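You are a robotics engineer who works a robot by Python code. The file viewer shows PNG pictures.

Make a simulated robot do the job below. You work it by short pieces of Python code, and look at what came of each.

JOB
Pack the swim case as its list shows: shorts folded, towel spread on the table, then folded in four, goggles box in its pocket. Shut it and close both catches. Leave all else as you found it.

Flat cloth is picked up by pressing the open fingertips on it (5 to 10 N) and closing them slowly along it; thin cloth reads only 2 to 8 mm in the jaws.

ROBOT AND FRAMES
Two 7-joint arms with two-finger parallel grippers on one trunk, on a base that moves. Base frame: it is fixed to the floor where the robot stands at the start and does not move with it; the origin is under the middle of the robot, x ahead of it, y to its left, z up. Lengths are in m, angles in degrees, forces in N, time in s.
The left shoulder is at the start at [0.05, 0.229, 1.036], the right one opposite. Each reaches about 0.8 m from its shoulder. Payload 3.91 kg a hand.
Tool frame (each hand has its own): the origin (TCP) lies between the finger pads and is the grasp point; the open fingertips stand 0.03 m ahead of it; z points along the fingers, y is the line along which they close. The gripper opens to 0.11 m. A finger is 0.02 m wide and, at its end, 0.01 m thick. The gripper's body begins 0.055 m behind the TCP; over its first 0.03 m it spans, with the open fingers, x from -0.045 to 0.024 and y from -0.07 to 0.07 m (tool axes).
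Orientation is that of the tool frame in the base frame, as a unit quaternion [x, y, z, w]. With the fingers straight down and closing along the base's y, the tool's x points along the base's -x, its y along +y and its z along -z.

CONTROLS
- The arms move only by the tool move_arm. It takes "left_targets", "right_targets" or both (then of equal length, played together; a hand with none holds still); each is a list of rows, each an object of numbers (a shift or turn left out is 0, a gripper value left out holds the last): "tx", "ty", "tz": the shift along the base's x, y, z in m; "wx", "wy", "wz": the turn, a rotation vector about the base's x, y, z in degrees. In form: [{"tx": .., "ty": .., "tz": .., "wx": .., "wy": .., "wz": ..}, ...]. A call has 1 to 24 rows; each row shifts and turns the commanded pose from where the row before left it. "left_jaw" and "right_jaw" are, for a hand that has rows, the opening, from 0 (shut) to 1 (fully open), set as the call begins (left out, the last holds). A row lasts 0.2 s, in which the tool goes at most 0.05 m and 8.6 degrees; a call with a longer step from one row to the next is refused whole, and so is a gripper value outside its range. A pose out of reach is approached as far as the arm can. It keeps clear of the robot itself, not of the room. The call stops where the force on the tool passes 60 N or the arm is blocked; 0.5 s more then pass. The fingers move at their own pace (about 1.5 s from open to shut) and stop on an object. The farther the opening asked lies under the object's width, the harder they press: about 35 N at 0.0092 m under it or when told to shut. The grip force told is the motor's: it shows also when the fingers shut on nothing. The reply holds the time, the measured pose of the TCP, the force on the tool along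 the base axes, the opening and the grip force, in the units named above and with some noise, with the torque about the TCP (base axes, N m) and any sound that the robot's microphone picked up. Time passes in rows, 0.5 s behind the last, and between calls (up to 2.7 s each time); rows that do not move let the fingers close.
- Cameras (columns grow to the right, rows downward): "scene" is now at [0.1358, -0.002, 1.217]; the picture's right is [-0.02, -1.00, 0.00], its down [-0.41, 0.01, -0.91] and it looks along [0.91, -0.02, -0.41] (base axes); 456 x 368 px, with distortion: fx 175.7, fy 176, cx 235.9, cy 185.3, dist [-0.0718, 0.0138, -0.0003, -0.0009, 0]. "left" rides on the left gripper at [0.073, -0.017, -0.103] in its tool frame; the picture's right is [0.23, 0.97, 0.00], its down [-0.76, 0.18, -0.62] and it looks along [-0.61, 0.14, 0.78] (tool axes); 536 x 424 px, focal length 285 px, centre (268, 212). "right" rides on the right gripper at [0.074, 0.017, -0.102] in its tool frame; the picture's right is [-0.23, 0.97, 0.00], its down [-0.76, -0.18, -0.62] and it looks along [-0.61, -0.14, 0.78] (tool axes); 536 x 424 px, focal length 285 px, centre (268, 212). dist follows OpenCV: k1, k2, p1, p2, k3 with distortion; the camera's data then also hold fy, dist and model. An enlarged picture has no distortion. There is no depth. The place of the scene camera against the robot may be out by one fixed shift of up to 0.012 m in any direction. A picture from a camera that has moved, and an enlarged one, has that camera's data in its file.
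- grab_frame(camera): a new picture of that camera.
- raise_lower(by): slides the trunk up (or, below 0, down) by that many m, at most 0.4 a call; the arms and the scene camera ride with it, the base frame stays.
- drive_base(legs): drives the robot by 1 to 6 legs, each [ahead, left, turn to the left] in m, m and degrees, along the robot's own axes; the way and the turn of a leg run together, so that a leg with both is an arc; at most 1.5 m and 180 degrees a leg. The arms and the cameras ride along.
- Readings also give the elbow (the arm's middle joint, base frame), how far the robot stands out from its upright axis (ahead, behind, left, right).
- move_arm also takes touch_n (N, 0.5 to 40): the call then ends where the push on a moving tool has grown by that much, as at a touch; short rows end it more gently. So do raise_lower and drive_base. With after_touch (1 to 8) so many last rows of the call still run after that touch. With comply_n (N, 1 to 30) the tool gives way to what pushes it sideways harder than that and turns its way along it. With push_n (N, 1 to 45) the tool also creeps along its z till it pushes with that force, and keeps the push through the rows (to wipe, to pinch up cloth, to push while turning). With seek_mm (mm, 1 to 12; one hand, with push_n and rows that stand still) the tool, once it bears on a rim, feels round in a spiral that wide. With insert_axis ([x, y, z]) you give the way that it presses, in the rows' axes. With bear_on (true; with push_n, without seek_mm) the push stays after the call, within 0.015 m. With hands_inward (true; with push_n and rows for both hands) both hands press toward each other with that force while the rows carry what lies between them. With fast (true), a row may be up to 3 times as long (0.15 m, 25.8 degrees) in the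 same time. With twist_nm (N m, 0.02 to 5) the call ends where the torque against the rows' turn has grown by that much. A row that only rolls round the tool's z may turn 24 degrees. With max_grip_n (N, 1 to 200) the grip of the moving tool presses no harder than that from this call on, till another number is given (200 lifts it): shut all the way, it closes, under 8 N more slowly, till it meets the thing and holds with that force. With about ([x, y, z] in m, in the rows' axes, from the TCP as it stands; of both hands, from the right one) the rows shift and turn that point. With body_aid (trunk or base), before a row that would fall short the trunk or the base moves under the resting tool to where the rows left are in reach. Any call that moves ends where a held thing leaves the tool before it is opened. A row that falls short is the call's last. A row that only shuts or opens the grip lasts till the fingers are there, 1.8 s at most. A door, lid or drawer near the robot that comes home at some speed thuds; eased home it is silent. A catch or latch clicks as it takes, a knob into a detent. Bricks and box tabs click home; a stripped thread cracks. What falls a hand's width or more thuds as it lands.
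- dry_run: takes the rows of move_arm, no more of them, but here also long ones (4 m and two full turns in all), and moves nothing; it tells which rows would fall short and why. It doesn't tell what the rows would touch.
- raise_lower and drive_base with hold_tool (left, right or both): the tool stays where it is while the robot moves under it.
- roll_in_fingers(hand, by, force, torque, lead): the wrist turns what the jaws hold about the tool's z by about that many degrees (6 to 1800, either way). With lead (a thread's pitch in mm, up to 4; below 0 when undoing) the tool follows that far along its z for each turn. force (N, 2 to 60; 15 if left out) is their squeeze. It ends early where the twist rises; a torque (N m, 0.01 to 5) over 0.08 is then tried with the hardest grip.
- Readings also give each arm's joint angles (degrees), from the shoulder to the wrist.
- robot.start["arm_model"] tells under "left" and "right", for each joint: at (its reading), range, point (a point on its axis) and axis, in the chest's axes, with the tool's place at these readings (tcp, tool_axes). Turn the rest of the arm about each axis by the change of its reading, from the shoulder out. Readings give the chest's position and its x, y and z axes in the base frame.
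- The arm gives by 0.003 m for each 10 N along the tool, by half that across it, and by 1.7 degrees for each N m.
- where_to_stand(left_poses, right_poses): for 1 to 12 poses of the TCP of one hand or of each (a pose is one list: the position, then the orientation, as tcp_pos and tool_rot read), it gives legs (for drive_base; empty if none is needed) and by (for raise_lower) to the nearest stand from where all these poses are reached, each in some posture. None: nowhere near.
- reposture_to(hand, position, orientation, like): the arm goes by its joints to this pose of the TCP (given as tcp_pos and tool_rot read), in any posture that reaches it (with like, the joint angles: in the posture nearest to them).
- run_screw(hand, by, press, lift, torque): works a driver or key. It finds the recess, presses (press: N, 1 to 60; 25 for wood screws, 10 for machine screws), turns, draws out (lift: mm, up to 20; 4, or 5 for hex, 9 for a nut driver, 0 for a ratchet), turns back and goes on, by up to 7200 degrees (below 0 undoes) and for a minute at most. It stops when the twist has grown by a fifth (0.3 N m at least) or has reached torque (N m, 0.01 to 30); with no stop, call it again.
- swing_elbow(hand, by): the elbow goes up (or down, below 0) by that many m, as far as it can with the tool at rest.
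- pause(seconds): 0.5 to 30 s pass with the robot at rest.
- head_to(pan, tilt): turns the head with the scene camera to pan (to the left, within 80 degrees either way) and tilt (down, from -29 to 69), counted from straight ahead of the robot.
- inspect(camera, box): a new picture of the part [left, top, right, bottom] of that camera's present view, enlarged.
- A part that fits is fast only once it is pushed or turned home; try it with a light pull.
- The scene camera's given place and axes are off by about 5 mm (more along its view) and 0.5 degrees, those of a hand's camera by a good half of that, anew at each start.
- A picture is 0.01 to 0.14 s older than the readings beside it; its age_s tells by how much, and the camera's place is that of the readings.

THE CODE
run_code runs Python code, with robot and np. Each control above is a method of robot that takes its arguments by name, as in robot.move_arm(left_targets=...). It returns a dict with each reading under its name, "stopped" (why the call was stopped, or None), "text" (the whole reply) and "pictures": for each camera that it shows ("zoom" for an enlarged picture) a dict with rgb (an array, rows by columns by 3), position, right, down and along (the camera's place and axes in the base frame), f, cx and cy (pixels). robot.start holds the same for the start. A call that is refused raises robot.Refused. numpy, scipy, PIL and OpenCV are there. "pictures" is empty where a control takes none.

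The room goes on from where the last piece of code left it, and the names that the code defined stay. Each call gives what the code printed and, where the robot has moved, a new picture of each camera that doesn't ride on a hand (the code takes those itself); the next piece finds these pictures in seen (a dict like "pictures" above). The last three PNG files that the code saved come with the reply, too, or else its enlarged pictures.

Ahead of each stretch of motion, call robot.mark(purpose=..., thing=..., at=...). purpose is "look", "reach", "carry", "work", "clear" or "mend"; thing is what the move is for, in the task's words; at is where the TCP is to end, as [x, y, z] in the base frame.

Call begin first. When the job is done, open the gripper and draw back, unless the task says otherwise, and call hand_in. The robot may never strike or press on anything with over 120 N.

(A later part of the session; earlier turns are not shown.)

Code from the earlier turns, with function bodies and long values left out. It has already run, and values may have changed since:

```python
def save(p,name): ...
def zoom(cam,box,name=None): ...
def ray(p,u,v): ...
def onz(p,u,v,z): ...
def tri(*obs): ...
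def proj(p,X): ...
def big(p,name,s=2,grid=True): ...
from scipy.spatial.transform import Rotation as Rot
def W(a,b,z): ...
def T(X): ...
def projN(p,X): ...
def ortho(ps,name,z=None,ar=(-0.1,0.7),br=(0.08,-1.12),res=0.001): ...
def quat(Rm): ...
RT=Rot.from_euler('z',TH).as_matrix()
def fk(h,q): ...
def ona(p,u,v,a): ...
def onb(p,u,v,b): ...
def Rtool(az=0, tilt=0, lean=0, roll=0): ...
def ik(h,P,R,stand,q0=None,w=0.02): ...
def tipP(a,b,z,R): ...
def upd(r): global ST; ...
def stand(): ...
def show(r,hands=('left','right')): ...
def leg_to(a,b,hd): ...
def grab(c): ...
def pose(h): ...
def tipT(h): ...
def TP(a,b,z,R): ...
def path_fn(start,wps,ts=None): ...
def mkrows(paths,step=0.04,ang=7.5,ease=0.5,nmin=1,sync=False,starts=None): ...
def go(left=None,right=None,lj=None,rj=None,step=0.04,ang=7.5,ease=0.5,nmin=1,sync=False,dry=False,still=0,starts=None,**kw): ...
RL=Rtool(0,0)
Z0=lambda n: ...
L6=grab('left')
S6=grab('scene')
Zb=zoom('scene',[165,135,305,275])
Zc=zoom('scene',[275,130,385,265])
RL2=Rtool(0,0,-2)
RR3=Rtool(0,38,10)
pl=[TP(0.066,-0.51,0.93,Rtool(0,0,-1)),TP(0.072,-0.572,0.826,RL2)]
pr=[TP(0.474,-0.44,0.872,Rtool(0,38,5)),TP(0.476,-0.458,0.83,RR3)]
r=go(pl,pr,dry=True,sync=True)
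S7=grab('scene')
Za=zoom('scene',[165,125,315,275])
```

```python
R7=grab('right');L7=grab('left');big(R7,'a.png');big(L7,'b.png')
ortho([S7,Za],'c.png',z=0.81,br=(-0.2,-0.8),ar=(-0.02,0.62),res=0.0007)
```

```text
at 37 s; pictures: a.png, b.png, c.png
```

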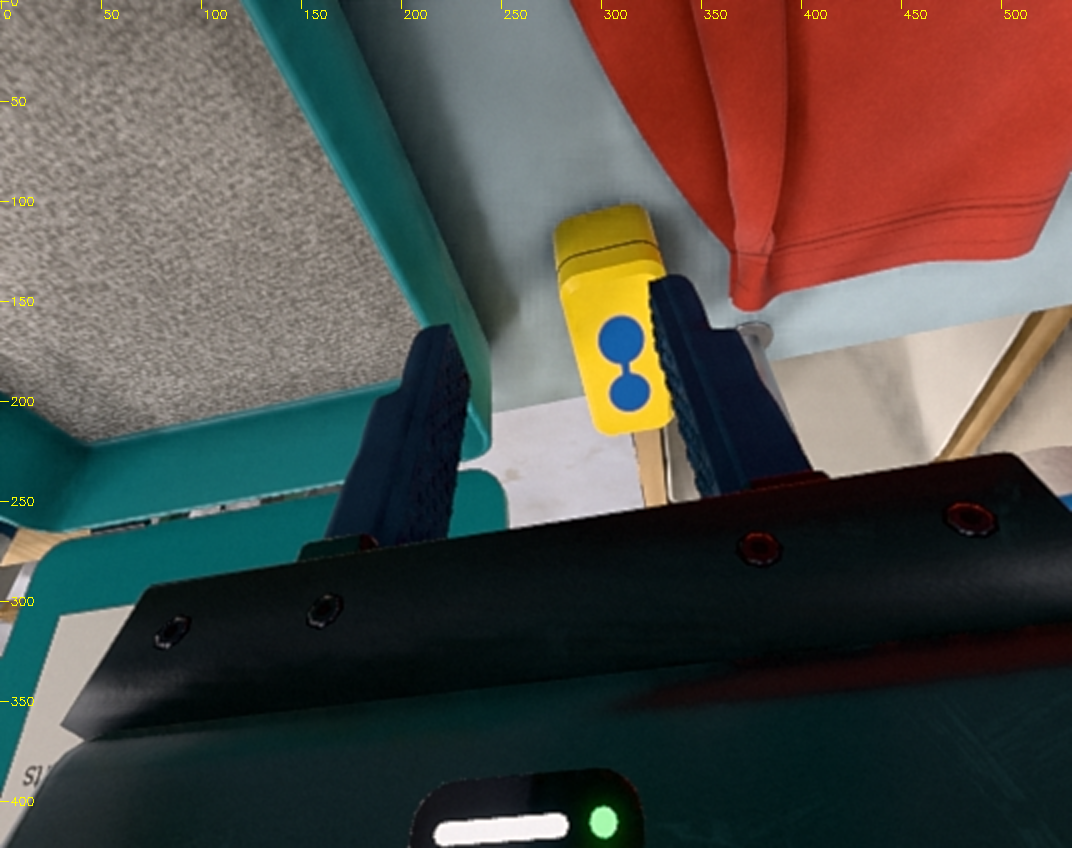

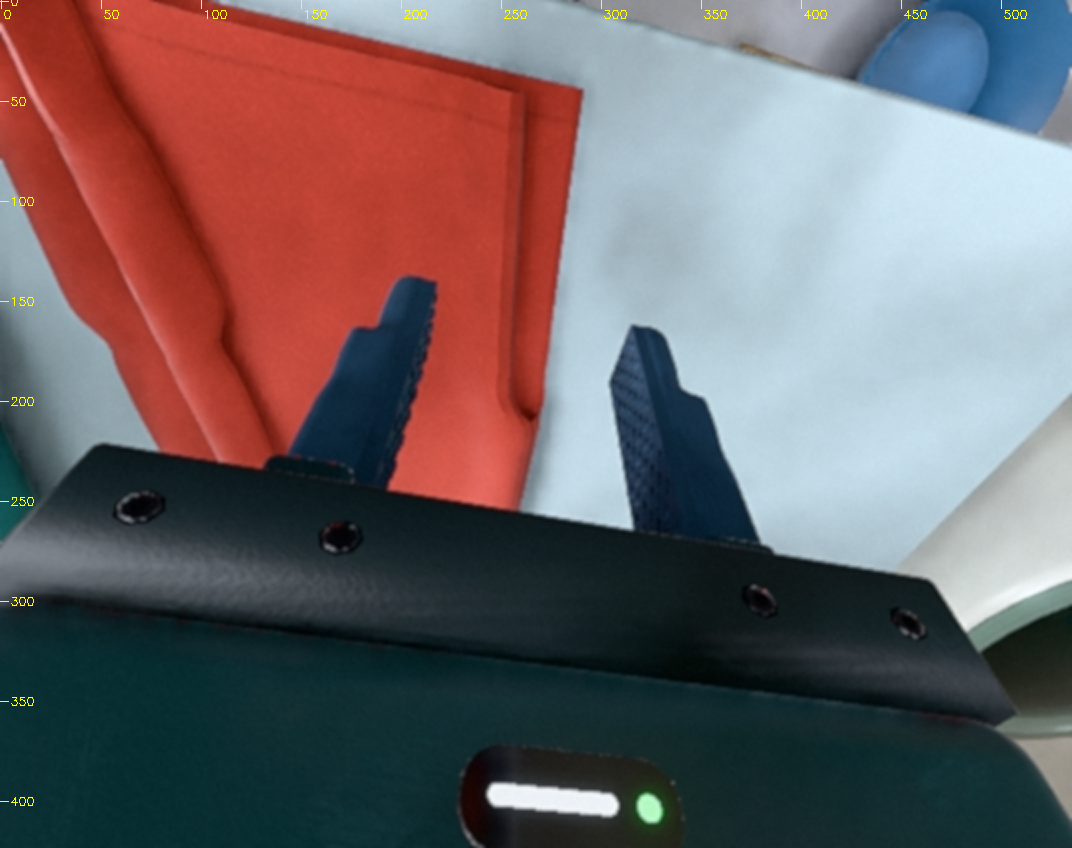

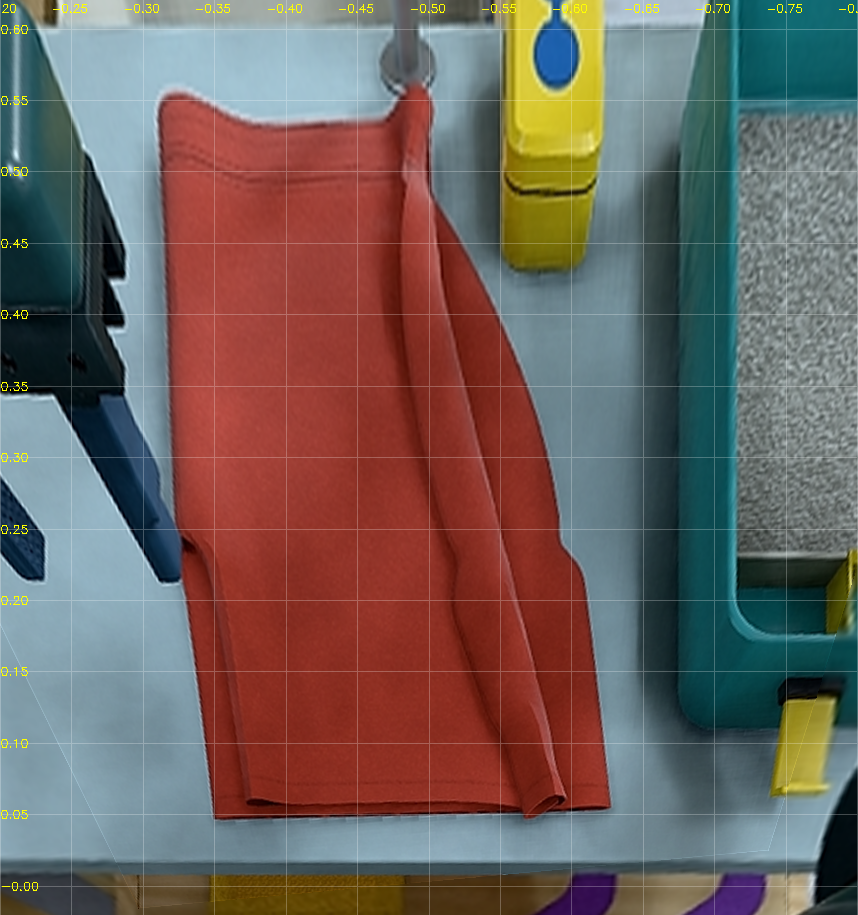

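```python
for n,a,b in(('flap notch',(240,212),(110,170)),('lower notch',(295,198),(55,173)),('lower inner hem',(76,315),(290,45)),('upper inner hem',(100,304),(256,46))):
    X,e=tri((Za,*a),(L7,*b));print(n,T(X),e)
for n,a,b in(('wb tip',(234,71),(376,154)),('wb seam flap',(230,87),(385,123)),('wb fold',(145,68),(517,124))):
    X,e=tri((Za,*a),(R7,*b));print(n,T(X),e)
Zl=zoom('left',[0,0,200,240]);big(Zl,'a.png')
Zd=zoom('scene',[245,215,295,270]);big(Zd,'b.png')
```

```text
flap notch [ 0.214  -0.5194  0.8037] [0.0028, 0.0028]
lower notch [ 0.2475 -0.5943  0.7937] [0.0027, 0.0027]
lower inner hem [ 0.0439 -0.3497  0.8132] [0.003, 0.003]
upper inner hem [ 0.0486 -0.3786  0.8328] [0.0028, 0.0028]
wb tip [ 0.4837 -0.4907  0.855 ] [0.0026, 0.0026]
wb seam flap [ 0.4412 -0.4853  0.8514] [0.0046, 0.0046]
wb fold [ 0.4836 -0.3337  0.8526] [0.0024, 0.0024]
at 37 s; pictures: a.png, b.png
```

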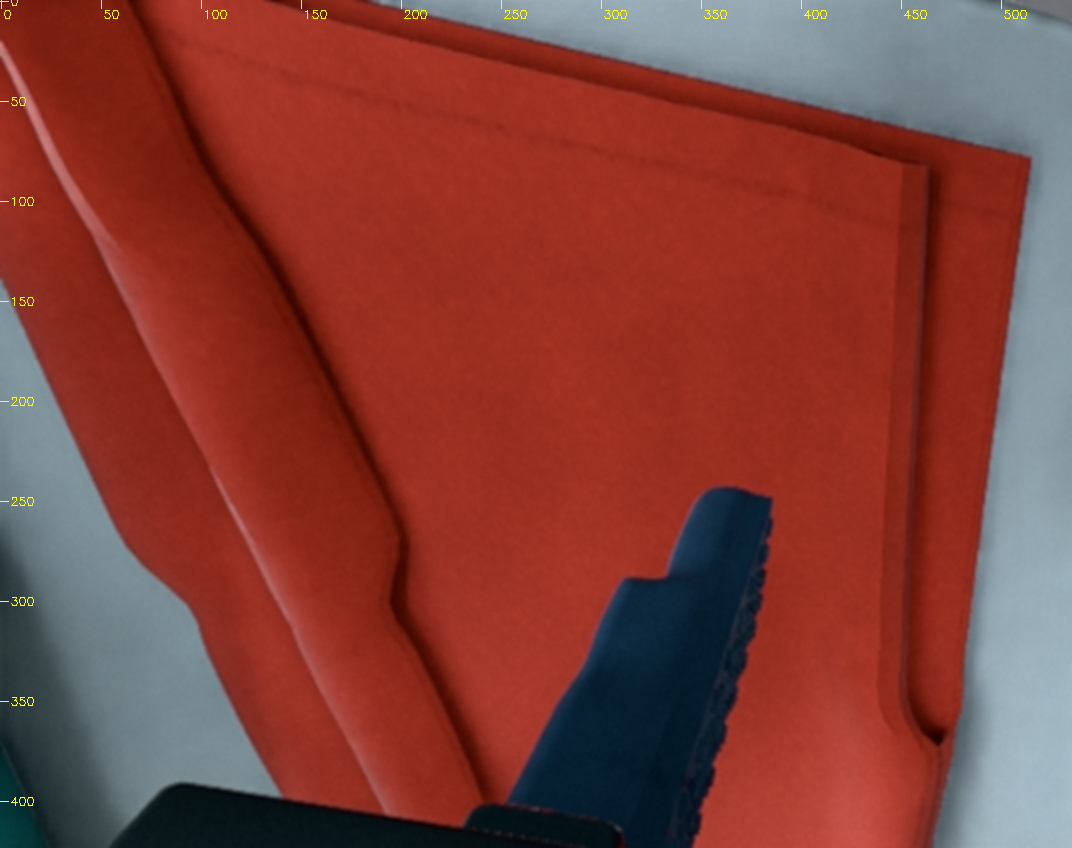

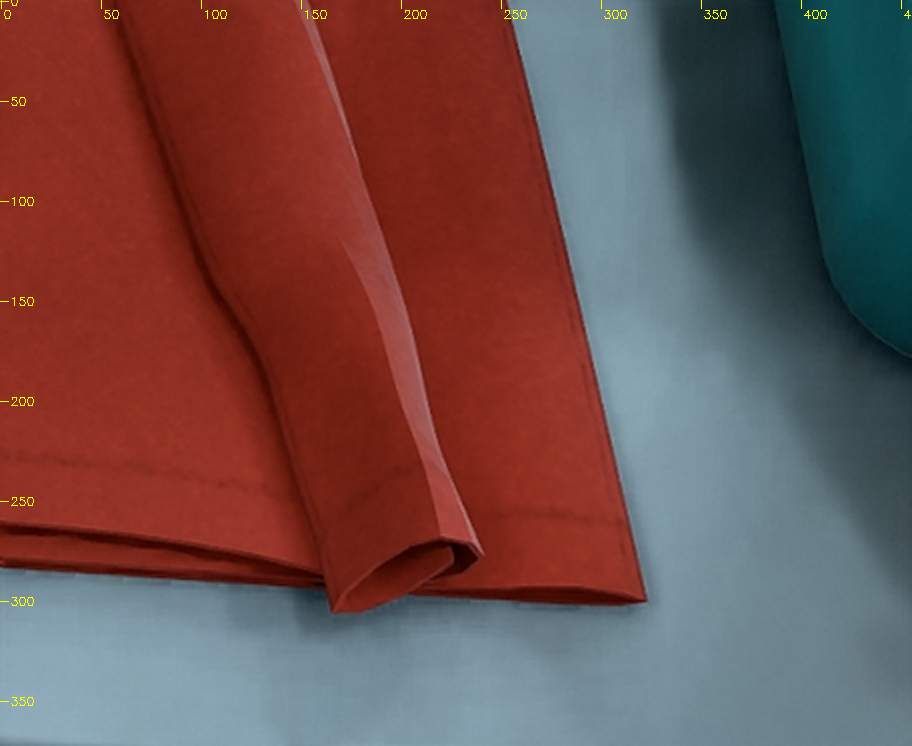

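```python
robot.mark(purpose='reach',thing='shorts',at=list(W(0.2,-0.48,0.85)))
lg=leg_to(-0.275,-0.47,0);print(lg)
show(robot.drive_base(legs=[lg]))
show(robot.head_to(pan=0,tilt=42),[])
st=stand()
for h,az,b,t in(('left',90,-0.355,-12),('right',-90,-0.57,-12)):
    R=Rtool(az,t);print(h,ik(h,tipP(0.262,b,0.81,R),R,st,ST[h+'_joint angles']))
    R=RT@Rot.from_euler('y',-50,degrees=True).as_matrix()@RT.T@Rtool(az,t);print(h,ik(h,tipP(0.51,b,1.08,R),R,st,ST[h+'_joint angles']))
S8=grab('scene');Za=zoom('scene',[150,130,300,280]);Zb=zoom('scene',[280,120,430,280]);ortho([S8,Zb,Za],'a.png',z=0.805,br=(-0.2,-1.15),ar=(-0.02,0.66));big(grab('right'),'b.png');big(grab('left'),'c.png')
```

```text
[0.021178589369738075, 0.0707453323461101, -30.100000000000005]
t 38.6 stopped None stand (np.float64(-0.2734), np.float64(-0.4688), np.float64(0.3), 1.0991)
  left tcp [ 0.1262 -0.4889  1.0002] tip [ 0.1261 -0.4888  0.9702] z [-0.  0. -1.] F [-0.1  0.2 -0.2] w 0.05 gf 0.1 q [107.2, 12.2, -93.0, 95.3, -73.1, 89.4, -127.7]
  right tcp [ 0.2176 -0.817   1.029 ] tip [ 0.2245 -0.8207  1.    ] z [ 0.23 -0.12 -0.97] F [0.1 0.1 0.1] w 0.05 gf 0.0 q [127.6, 59.0, -118.6, 99.8, -85.0, 85.2, -113.2]
t 39.9 stopped None stand (np.float64(-0.2733), np.float64(-0.4686), np.float64(0.2), 1.0991)
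left (array([  92.,   29., -107.,   79.,  -77.,   66.,  -44.]), 0.0, 0.0, array([0.33, 0.36, 0.  ]), array([ 0.54,  0.16, -0.07]))
left (array([104.,  13., -96.,  41., -92.,  49., -64.]), 0.0, 0.0, array([0.35, 0.28, 0.07]), array([0.62, 0.16, 0.12]))
right (array([  98.,   26., -117.,   79.,  -69.,   60.,  -45.]), 0.0, 0.0, array([ 0.34, -0.35,  0.03]), array([ 0.53, -0.15, -0.07]))
right (array([ 108.,   11., -107.,   41.,  -82.,   45.,  -63.]), 0.0, 0.0, array([ 0.34, -0.27,  0.09]), array([ 0.62, -0.15,  0.12]))
at 40 s; pictures: scene, a.png, b.png, c.png
```

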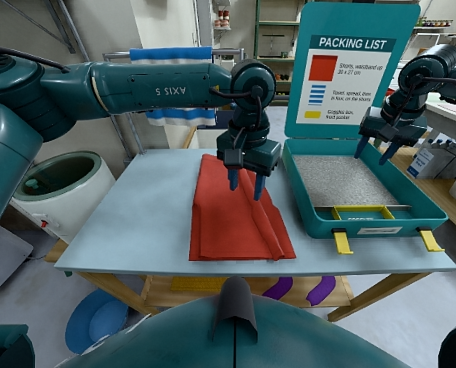

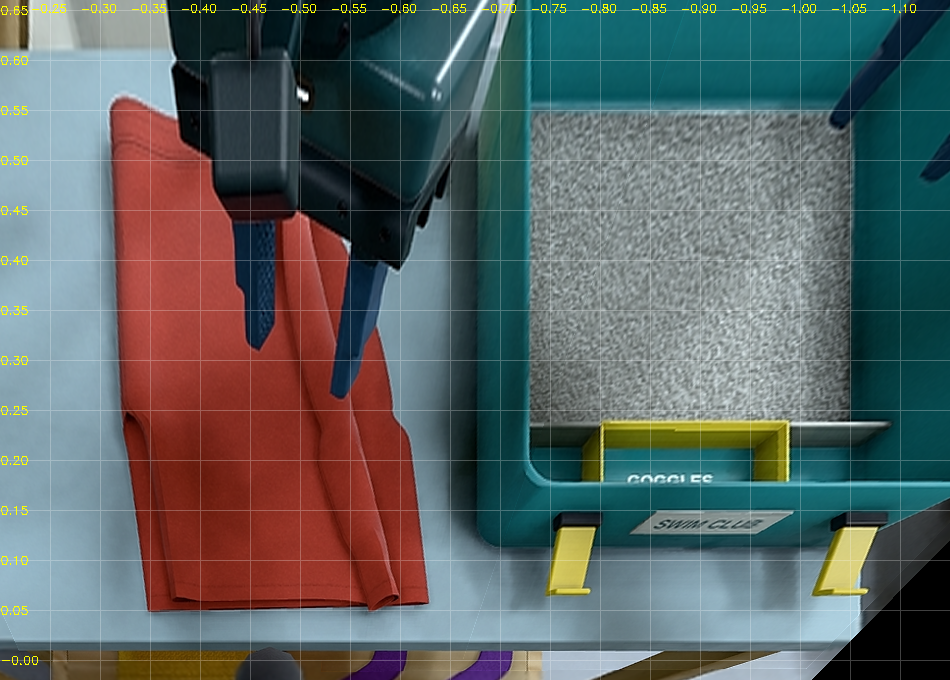

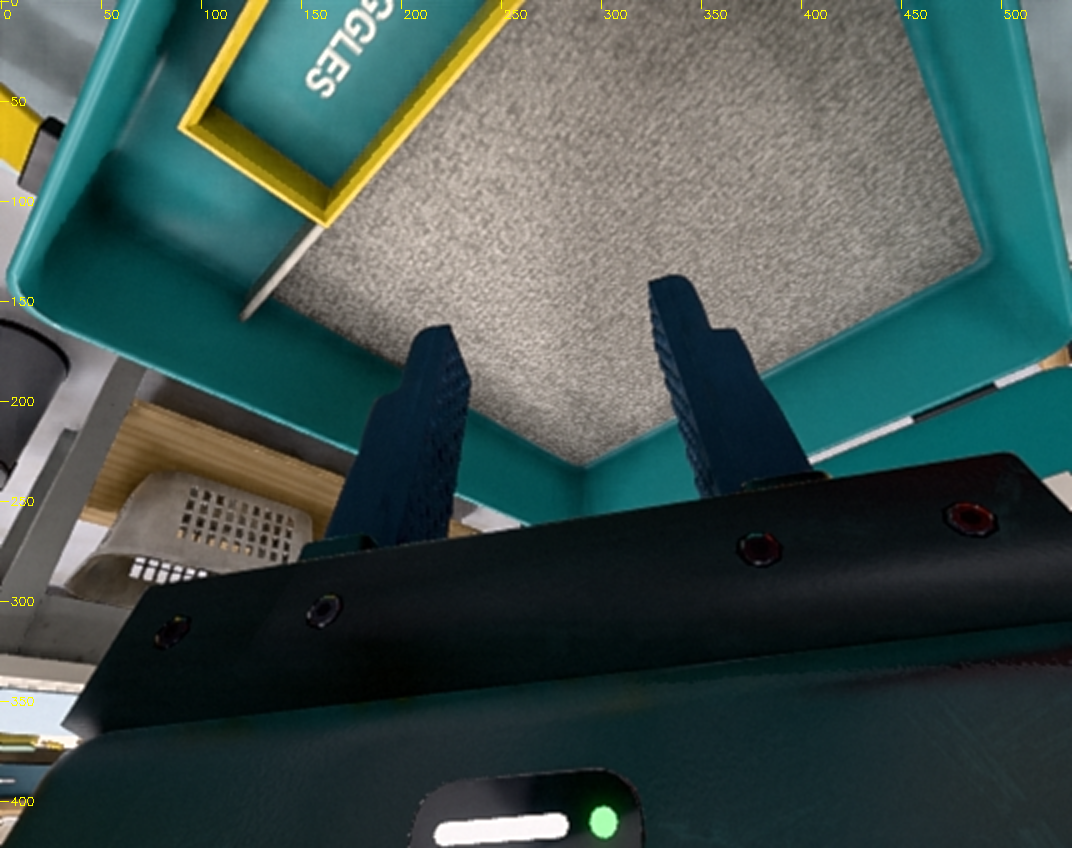

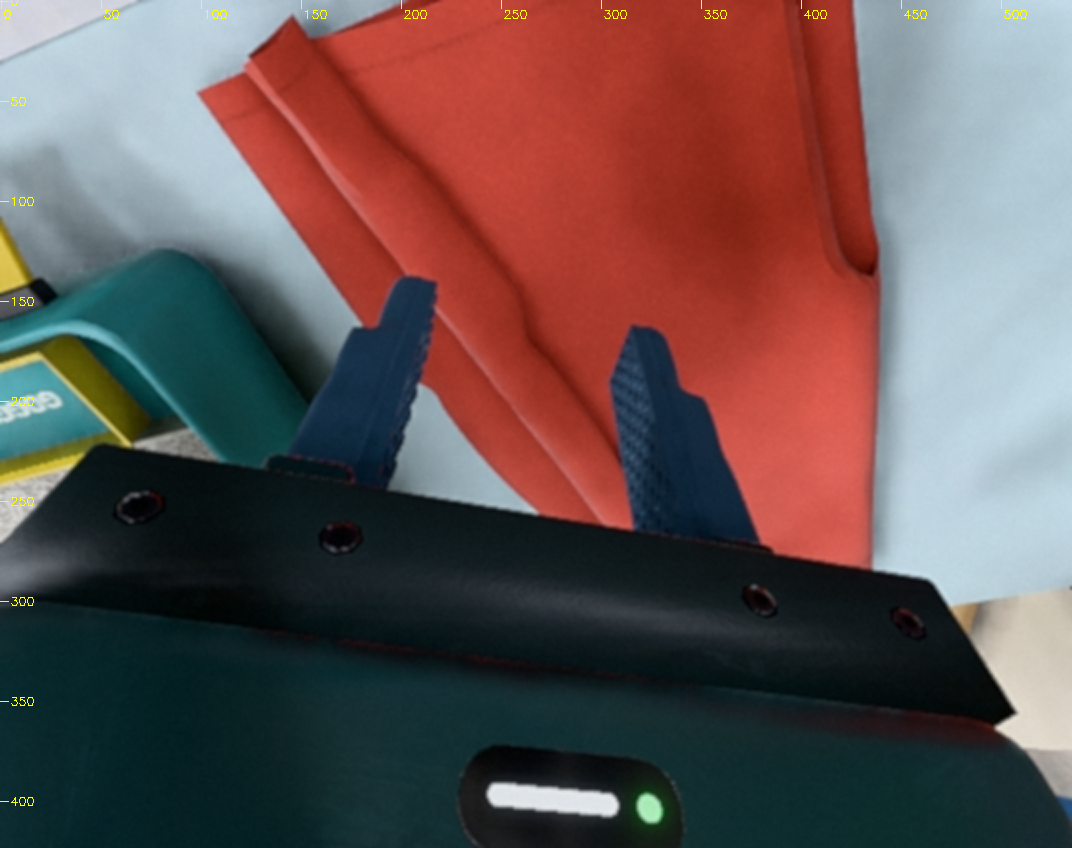

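```python
R8=grab('right');L8=grab('left')
X,e=tri((L7,110,170),(L8,263,168));print('flap notch',T(X),e)
X,e=tri((L7,55,173),(L8,218,196));print('lower notch',T(X),e)
X,e=tri((L7,266,207),(L8,433,136));print('crotch',T(X),e)
print([T(onz(L8,u,v,0.81)) for u,v in((147,8),(190,65),(240,117),(305,215))])
RS=Rtool(-78,0);RLp=Rtool(90,-12)
robot.mark(purpose='mend',thing='shorts, brush the turned-back seam flat',at=list(tipP(0.215,-0.615,0.825,RS)))
pl=[TP(0.22,-0.24,0.95,RLp)];pr=[TP(0.20,-0.62,0.955,Rtool(-60,5)),TP(0.185,-0.487,0.835,RS)]
r=go(pl,pr,dry=True)
if 'every row' in r['text']:
    go(pl,pr,lj=0.08,rj=0.10,ang=8.4)
    go(None,[TP(0.185,-0.487,0.795,RS)],step=0.004,ease=0,touch_n=2)
    big(grab('right'),'b.png')
```

```text
flap notch [ 0.2147 -0.5197  0.8064] [0.0008, 0.0008]
lower notch [ 0.2421 -0.5908  0.7963] [0.0001, 0.0001]
crotch [ 0.2355 -0.3251  0.7972] [0.0003, 0.0003]
[array([ 0.0386, -0.5666,  0.81  ]), array([ 0.0882, -0.5517,  0.81  ]), array([ 0.1476, -0.5242,  0.81  ]), array([ 0.2957, -0.4874,  0.81  ])]
dry 21 every row is in reach
t 44.6 stopped None stand (np.float64(-0.2733), np.float64(-0.4686), np.float64(0.2), 1.0988)
  left tcp [ 0.2201 -0.2339  0.9794] tip [ 0.2201 -0.2402  0.9501] z [ 0.   -0.21 -0.98] F [ 0.2  0.2 -0.1] w 0.0798 gf 0.1 q [109.0, 49.9, -105.0, 91.7, -68.5, 81.6, -51.0]
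  right tcp [ 0.1847 -0.488   0.865 ] tip [ 0.1848 -0.488   0.835 ] z [ 0. -0. -1.] F [0.2 0.1 0. ] w 0.1004 gf 0.1 q [105.1, 11.5, -117.8, 89.2, -73.6, 66.5, -31.1]
  > left joints allow a turn about the tool's z of: [120.0, -230.0]
  > right joints allow a turn about the tool's z of: [220.0, -140.0]
t 47.0 stopped stopped in row 10 (right hand): the force on the tool changed by as much as was asked; the commanded pose now lies on the row's line, as far along as the tool got stand (np.float64(-0.2733), np.float64(-0.4686), np.float64(0.2), 1.0987)
  right tcp [ 0.1842 -0.4866  0.8385] tip [ 0.1843 -0.4867  0.8085] z [ 0. -0. -1.] F [ 0.2 -0.   1.1] w 0.1004 gf 0.0 q [102.3, 10.5, -119.2, 88.2, -75.9, 64.3, -30.4]
  > right joints allow a turn about the tool's z of: [220.0, -140.0]
  > stopped in row 10 (right hand): the force on the tool changed by as much as was asked; the commanded pose now lies on the row's line, as far along as the tool got
at 47 s; pictures: scene, b.png
```

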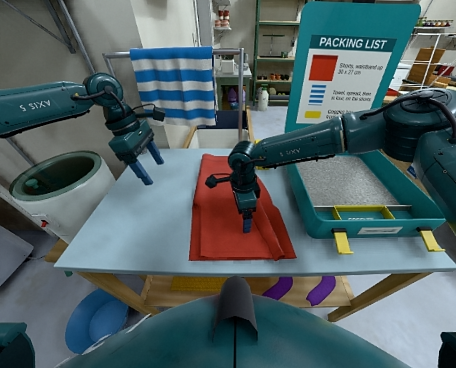

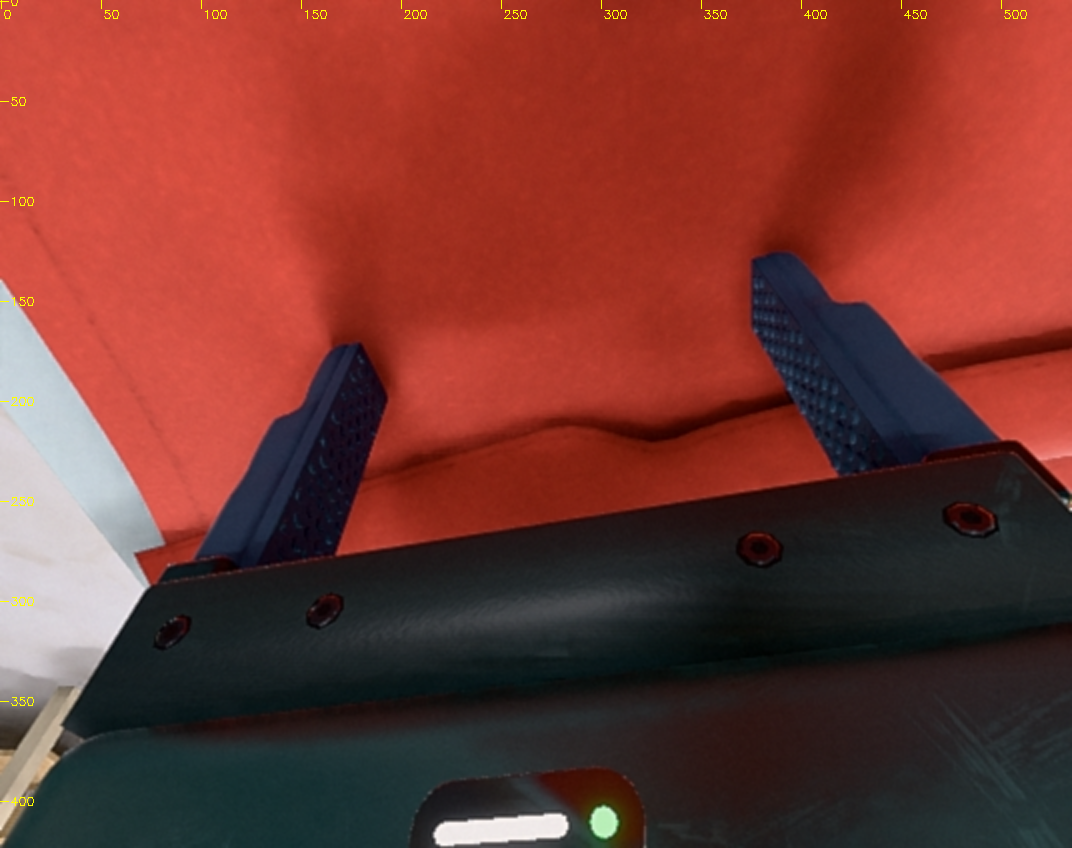

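```python
go(None,[TP(0.187,-0.497,0.8135,RS),TP(0.193,-0.525,0.8135,RS),TP(0.199,-0.555,0.823,RS),TP(0.205,-0.585,0.826,RS),TP(0.212,-0.615,0.826,RS),TP(0.225,-0.615,0.88,Rtool(-84,-3))],step=0.018,ease=0.2)
S9=grab('scene');Za=zoom('scene',[170,135,320,275]);big(Za,'a.png');big(grab('right'),'b.png')
```

```text
t 50.3 stopped None stand (np.float64(-0.2733), np.float64(-0.4686), np.float64(0.2), 1.0987)
  right tcp [ 0.2252 -0.6173  0.9093] tip [ 0.225  -0.6157  0.8793] z [-0.01  0.05 -1.  ] F [-0.1  0.  -0.1] w 0.1004 gf 0.0 q [109.7, 31.5, -118.3, 91.0, -70.4, 70.6, -43.7]
  > right joints allow a turn about the tool's z of: [230.0, -130.0]
at 50 s; pictures: scene, a.png, b.png
```

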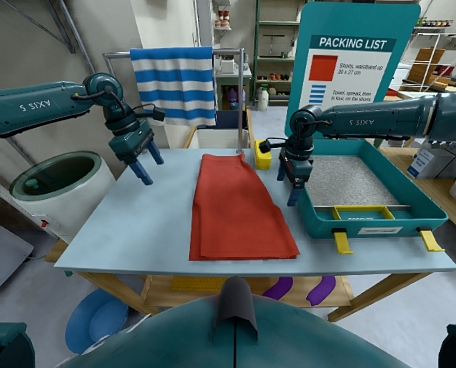

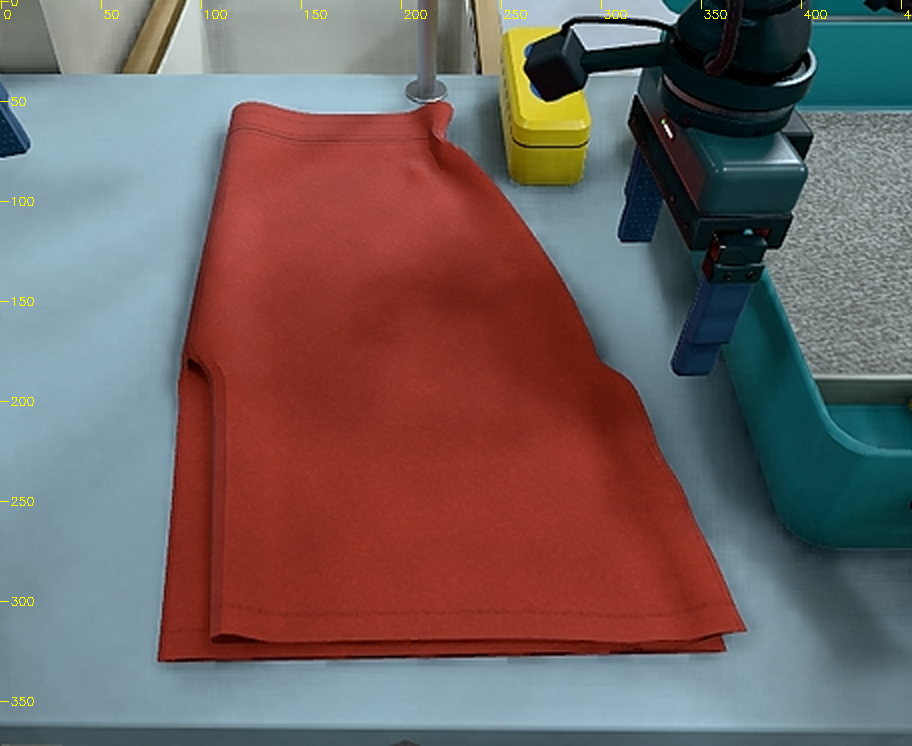

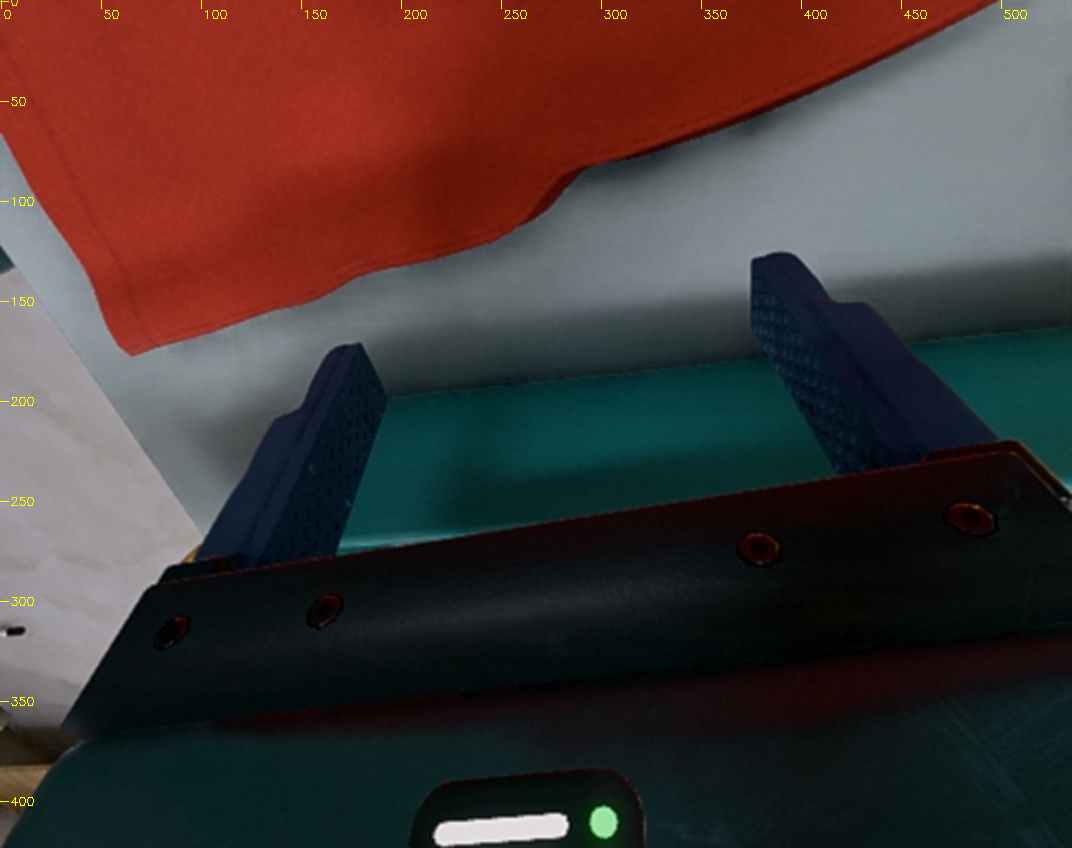

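```python
R9=grab('right')
X,e=tri((R7,42,221),(R8,292,233));print('floor BR',T(X),e)
for z in (0.805,0.81):
    print(z,'BL',T(onz(R8,492,130,z)),'BR',T(onz(R8,292,233,z)),'FR',T(onz(R8,137,151,z)),'L edge',T(onz(R8,452,0,z)),T(onz(R7,120,0,z)),T(onz(R7,204,150,z)))
for n,ab,uv in(('pocket far right',(0.239,-0.988),(163,113)),('divider right',(0.237,-1.088),(122,159)),('floor BR',(0.549,-1.052),(292,233))):
    X,e=tri((S8,*proj(S8,W(*ab,0.805))),(R8,*uv));print(n,T(X),e)
print('case left wall foot',T(onz(R9,250,196,0.80)),T(onz(R9,500,166,0.8)))
print('shorts edge',[T(onz(R9,u,v,0.805)) for u,v in((66,177),(290,84),(400,44),(490,2))])
ortho([S9,Za],'a.png',z=0.807,br=(-0.25,-0.75),ar=(-0.02,0.62),res=0.0007)
ortho([R8],'b.png',z=0.807,br=(-0.6,-1.15),ar=(0.05,0.62),res=0.0007)
```

```text
floor BR [ 0.5313 -1.0198  0.8117] [0.0017, 0.0017]
0.805 BL [ 0.544  -0.6768  0.805 ] BR [ 0.543  -1.0277  0.805 ] FR [ 0.2257 -1.0402  0.805 ] L edge [ 0.3392 -0.6757  0.805 ] [ 0.2878 -0.7071  0.805 ] [ 0.4641 -0.7034  0.805 ]
0.81 BL [ 0.5374 -0.6781  0.81  ] BR [ 0.5364 -1.0231  0.81  ] FR [ 0.2243 -1.0354  0.81  ] L edge [ 0.3359 -0.6769  0.81  ] [ 0.2868 -0.705   0.81  ] [ 0.4601 -0.7014  0.81  ]
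pocket far right [ 0.2083 -0.9433  0.8405] [0.0028, 0.0028]
divider right [ 0.2099 -1.0402  0.8354] [0.0035, 0.0035]
floor BR [ 0.4554 -0.9708  0.8675] [0.0033, 0.0033]
case left wall foot [ 0.1997 -0.6794  0.8   ] [ 0.4084 -0.6747  0.8   ]
shorts edge [array([ 0.0495, -0.6396,  0.805 ]), array([ 0.2424, -0.5901,  0.805 ]), array([ 0.3135, -0.5751,  0.805 ]), array([ 0.3629, -0.5597,  0.805 ])]
at 50 s; pictures: a.png, b.png
```

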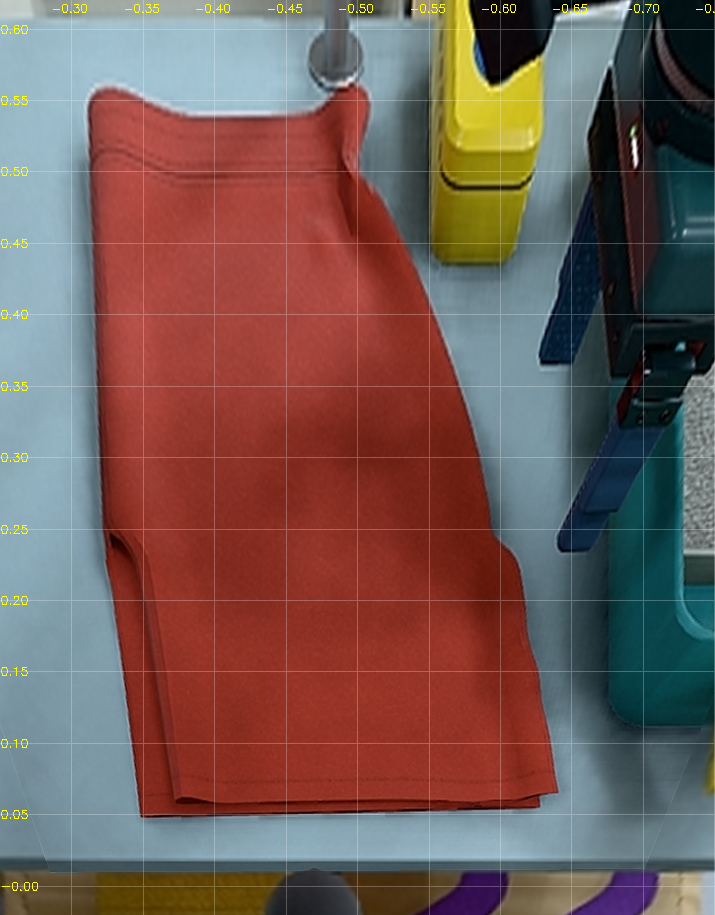

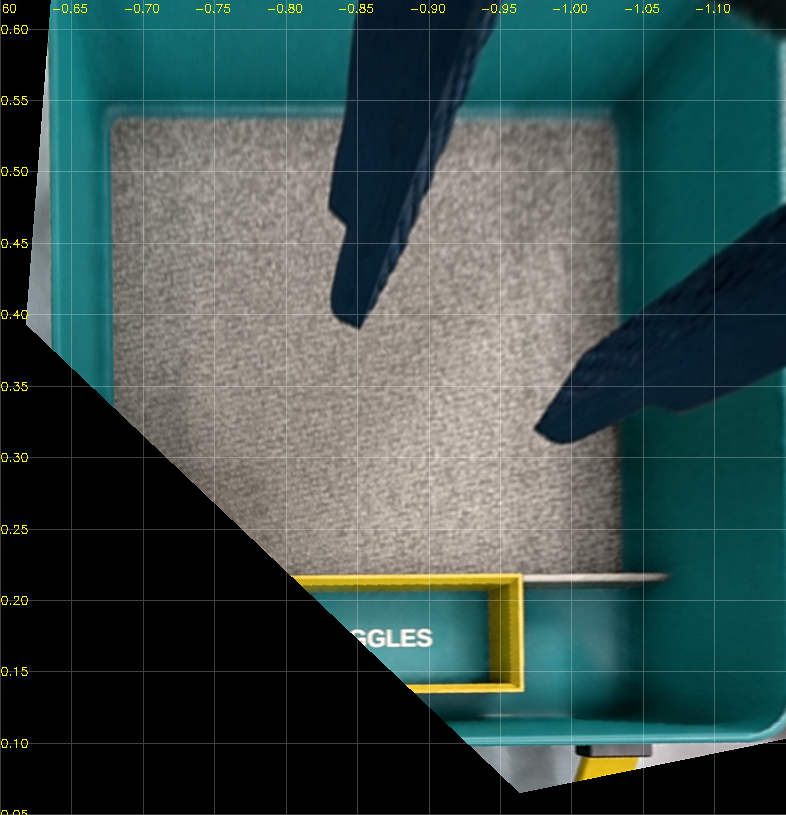

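```python
RLp=Rtool(92,-13);RRp=Rtool(-88,-13)
robot.mark(purpose='reach',thing='shorts, cross-fold line',at=list(tipP(0.26,-0.36,0.808,RLp)))
pl=[TP(0.255,-0.35,0.87,RLp),TP(0.26,-0.36,0.828,RLp)];pr=[TP(0.262,-0.565,0.86,RRp),TP(0.267,-0.555,0.83,RRp)]
r=go(pl,pr,dry=True,sync=[0,0.7,1])
if 'every row' in r['text']:
    go(pl,pr,lj=0.08,rj=0.08,sync=[0,0.7,1])
    go([TP(0.26,-0.36,0.795,RLp)],[TP(0.267,-0.555,0.797,RRp)],step=0.004,ease=0,touch_n=3)
    robot.mark(purpose='work',thing='shorts, pinch the fold line',at=list(pose('left')[0]))
    show(robot.move_arm(left_targets=Z0(4),right_targets=Z0(4),push_n=8))
    Za=zoom('scene',[160,135,320,275]);big(Za,'a.png');big(grab('left'),'b.png');big(grab('right'),'c.png')
```

```text
dry 7 every row is in reach
t 52.2 stopped None stand (np.float64(-0.2733), np.float64(-0.4686), np.float64(0.2), 1.0992)
  left tcp [ 0.2593 -0.3531  0.8569] tip [ 0.2594 -0.3599  0.8277] z [ 0.   -0.23 -0.97] F [-0.1 -0.3  0.1] w 0.0798 gf 0.1 q [94.5, 29.5, -107.7, 79.9, -74.0, 65.7, -42.3]
  right tcp [ 0.2674 -0.5614  0.86  ] tip [ 0.2672 -0.5546  0.8308] z [-0.01  0.23 -0.97] F [ 0.1 -0.1  0. ] w 0.0801 gf 0.1 q [98.3, 23.8, -114.0, 76.1, -67.1, 62.9, -47.0]
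  > left joints allow a turn about the tool's z of: [130.0, -230.0]
  > right joints allow a turn about the tool's z of: [230.0, -120.0]
t 54.1 stopped stopped in row 7 (right hand): the force on the tool changed by as much as was asked; the commanded pose now lies on the row's line, as far along as the tool got stand (np.float64(-0.2733), np.float64(-0.4686), np.float64(0.2), 1.0991)
  left tcp [ 0.2593 -0.353   0.838 ] tip [ 0.2597 -0.3598  0.8088] z [ 0.01 -0.23 -0.97] F [0.5 0.3 0.5] w 0.0798 gf 0.2 q [92.5, 29.3, -108.3, 79.6, -75.7, 63.6, -42.3]
  right tcp [ 0.2674 -0.5614  0.8402] tip [ 0.2672 -0.5546  0.811 ] z [-0.01  0.23 -0.97] F [-0.2 -0.2  1.8] w 0.0801 gf 0.1 q [96.1, 23.4, -114.4, 75.2, -68.3, 61.2, -47.3]
  > left joints allow a turn about the tool's z of: [130.0, -230.0]
  > right joints allow a turn about the tool's z of: [230.0, -120.0]
  > stopped in row 7 (right hand): the force on the tool changed by as much as was asked; the commanded pose now lies on the row's line, as far along as the tool got
t 55.3 stopped None stand (np.float64(-0.2733), np.float64(-0.4686), np.float64(0.2), 1.0995)
  left tcp [ 0.2606 -0.3543  0.8332] tip [ 0.261 -0.361  0.804] z [ 0.01 -0.22 -0.97] F [-0.1  2.   7. ] w 0.0798 gf 0.0 q [91.9, 28.7, -108.3, 78.8, -75.8, 63.3, -42.6]
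  right tcp [ 0.2672 -0.5609  0.8389] tip [ 0.2671 -0.5541  0.8097] z [-0.    0.22 -0.97] F [-0.9 -2.3  7.9] w 0.0801 gf 0.0 q [95.9, 23.3, -114.5, 75.0, -68.5, 61.0, -47.2]
  > left joints allow a turn about the tool's z of: [130.0, -230.0]
  > right joints allow a turn about the tool's z of: [230.0, -120.0]
at 55 s; pictures: scene, a.png, b.png, c.png
```

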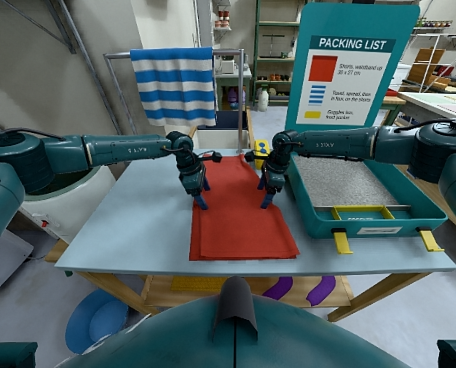

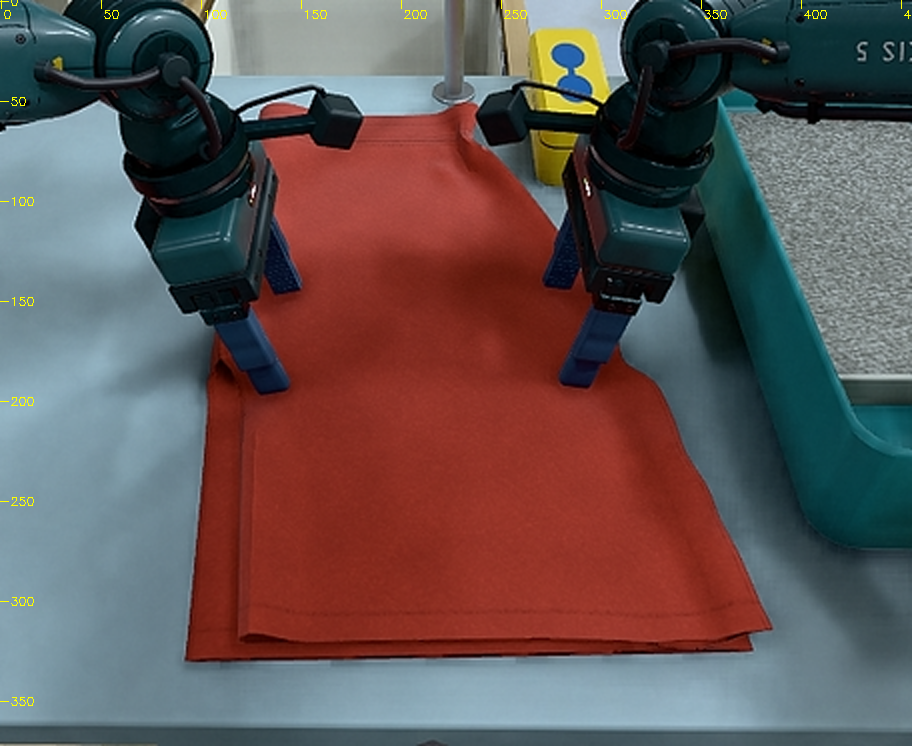

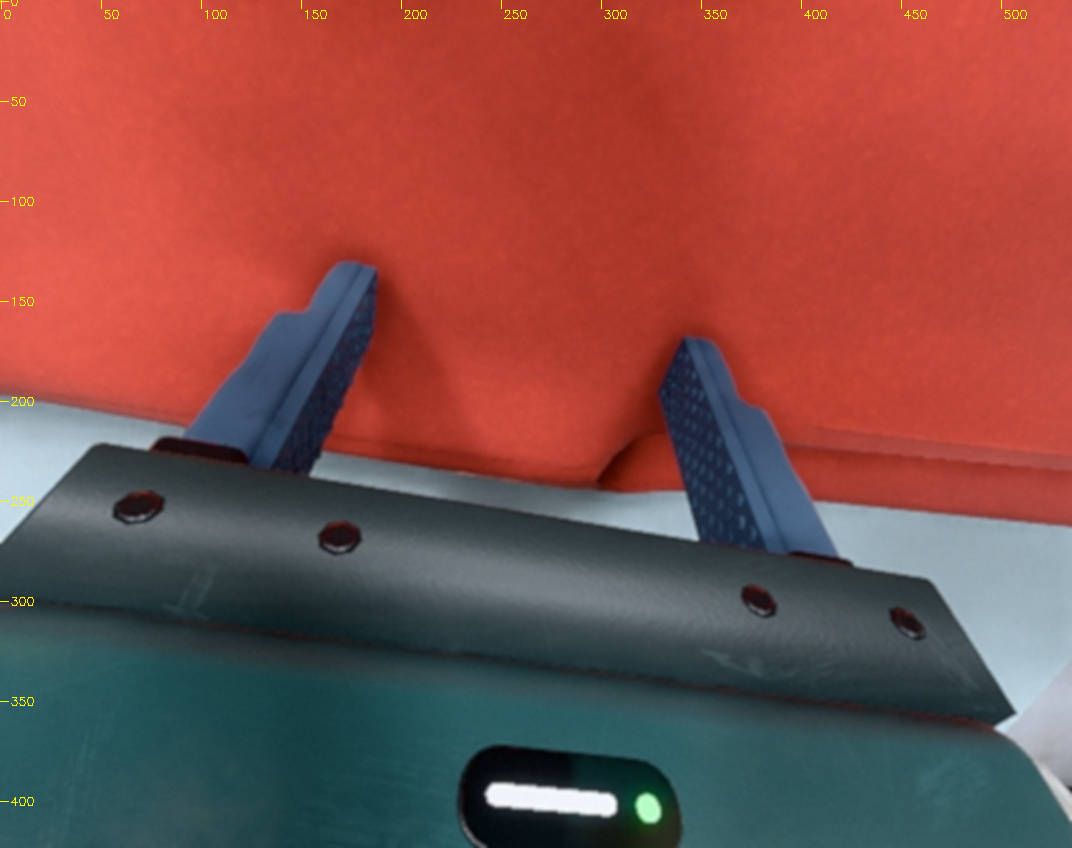

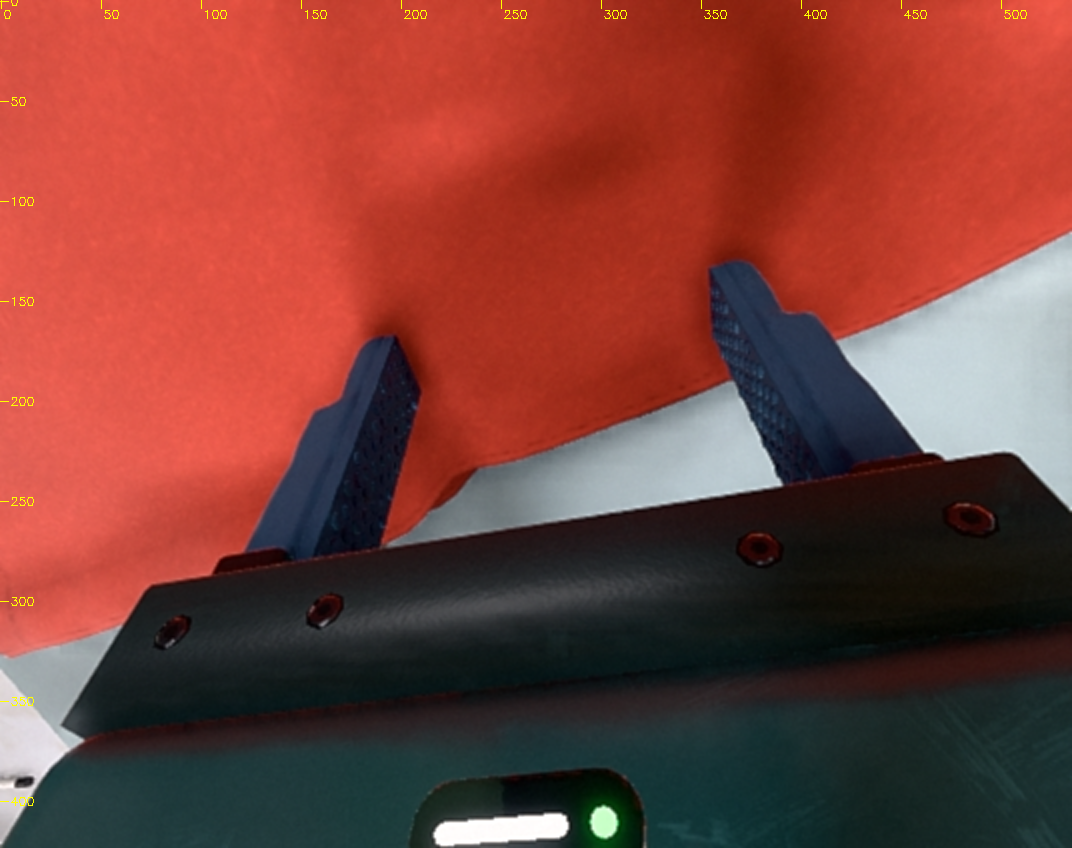

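```python
show(robot.move_arm(left_targets=Z0(7),right_targets=Z0(7),left_jaw=0,right_jaw=0,push_n=8))
Za=zoom('scene',[160,135,320,275]);big(Za,'a.png');big(grab('left'),'b.png');big(grab('right'),'c.png')
```

```text
t 58.8 stopped None stand (np.float64(-0.2733), np.float64(-0.4686), np.float64(0.2), 1.0994)
  left tcp [ 0.2598 -0.3558  0.8336] tip [ 0.2601 -0.3627  0.8044] z [ 0.01 -0.23 -0.97] F [-1.8  0.1  8. ] w 0.008 gf 27.5 q [91.7, 28.7, -108.0, 78.7, -75.7, 63.3, -42.8]
  right tcp [ 0.2678 -0.5594  0.8402] tip [ 0.2676 -0.5523  0.811 ] z [-0.01  0.23 -0.97] F [1.  0.5 8.2] w 0.0105 gf 28.4 q [95.6, 23.4, -113.9, 74.8, -68.2, 61.0, -47.7]
  > left joints allow a turn about the tool's z of: [130.0, -230.0]
  > right joints allow a turn about the tool's z of: [230.0, -120.0]
at 59 s; pictures: scene, a.png, b.png, c.png
```

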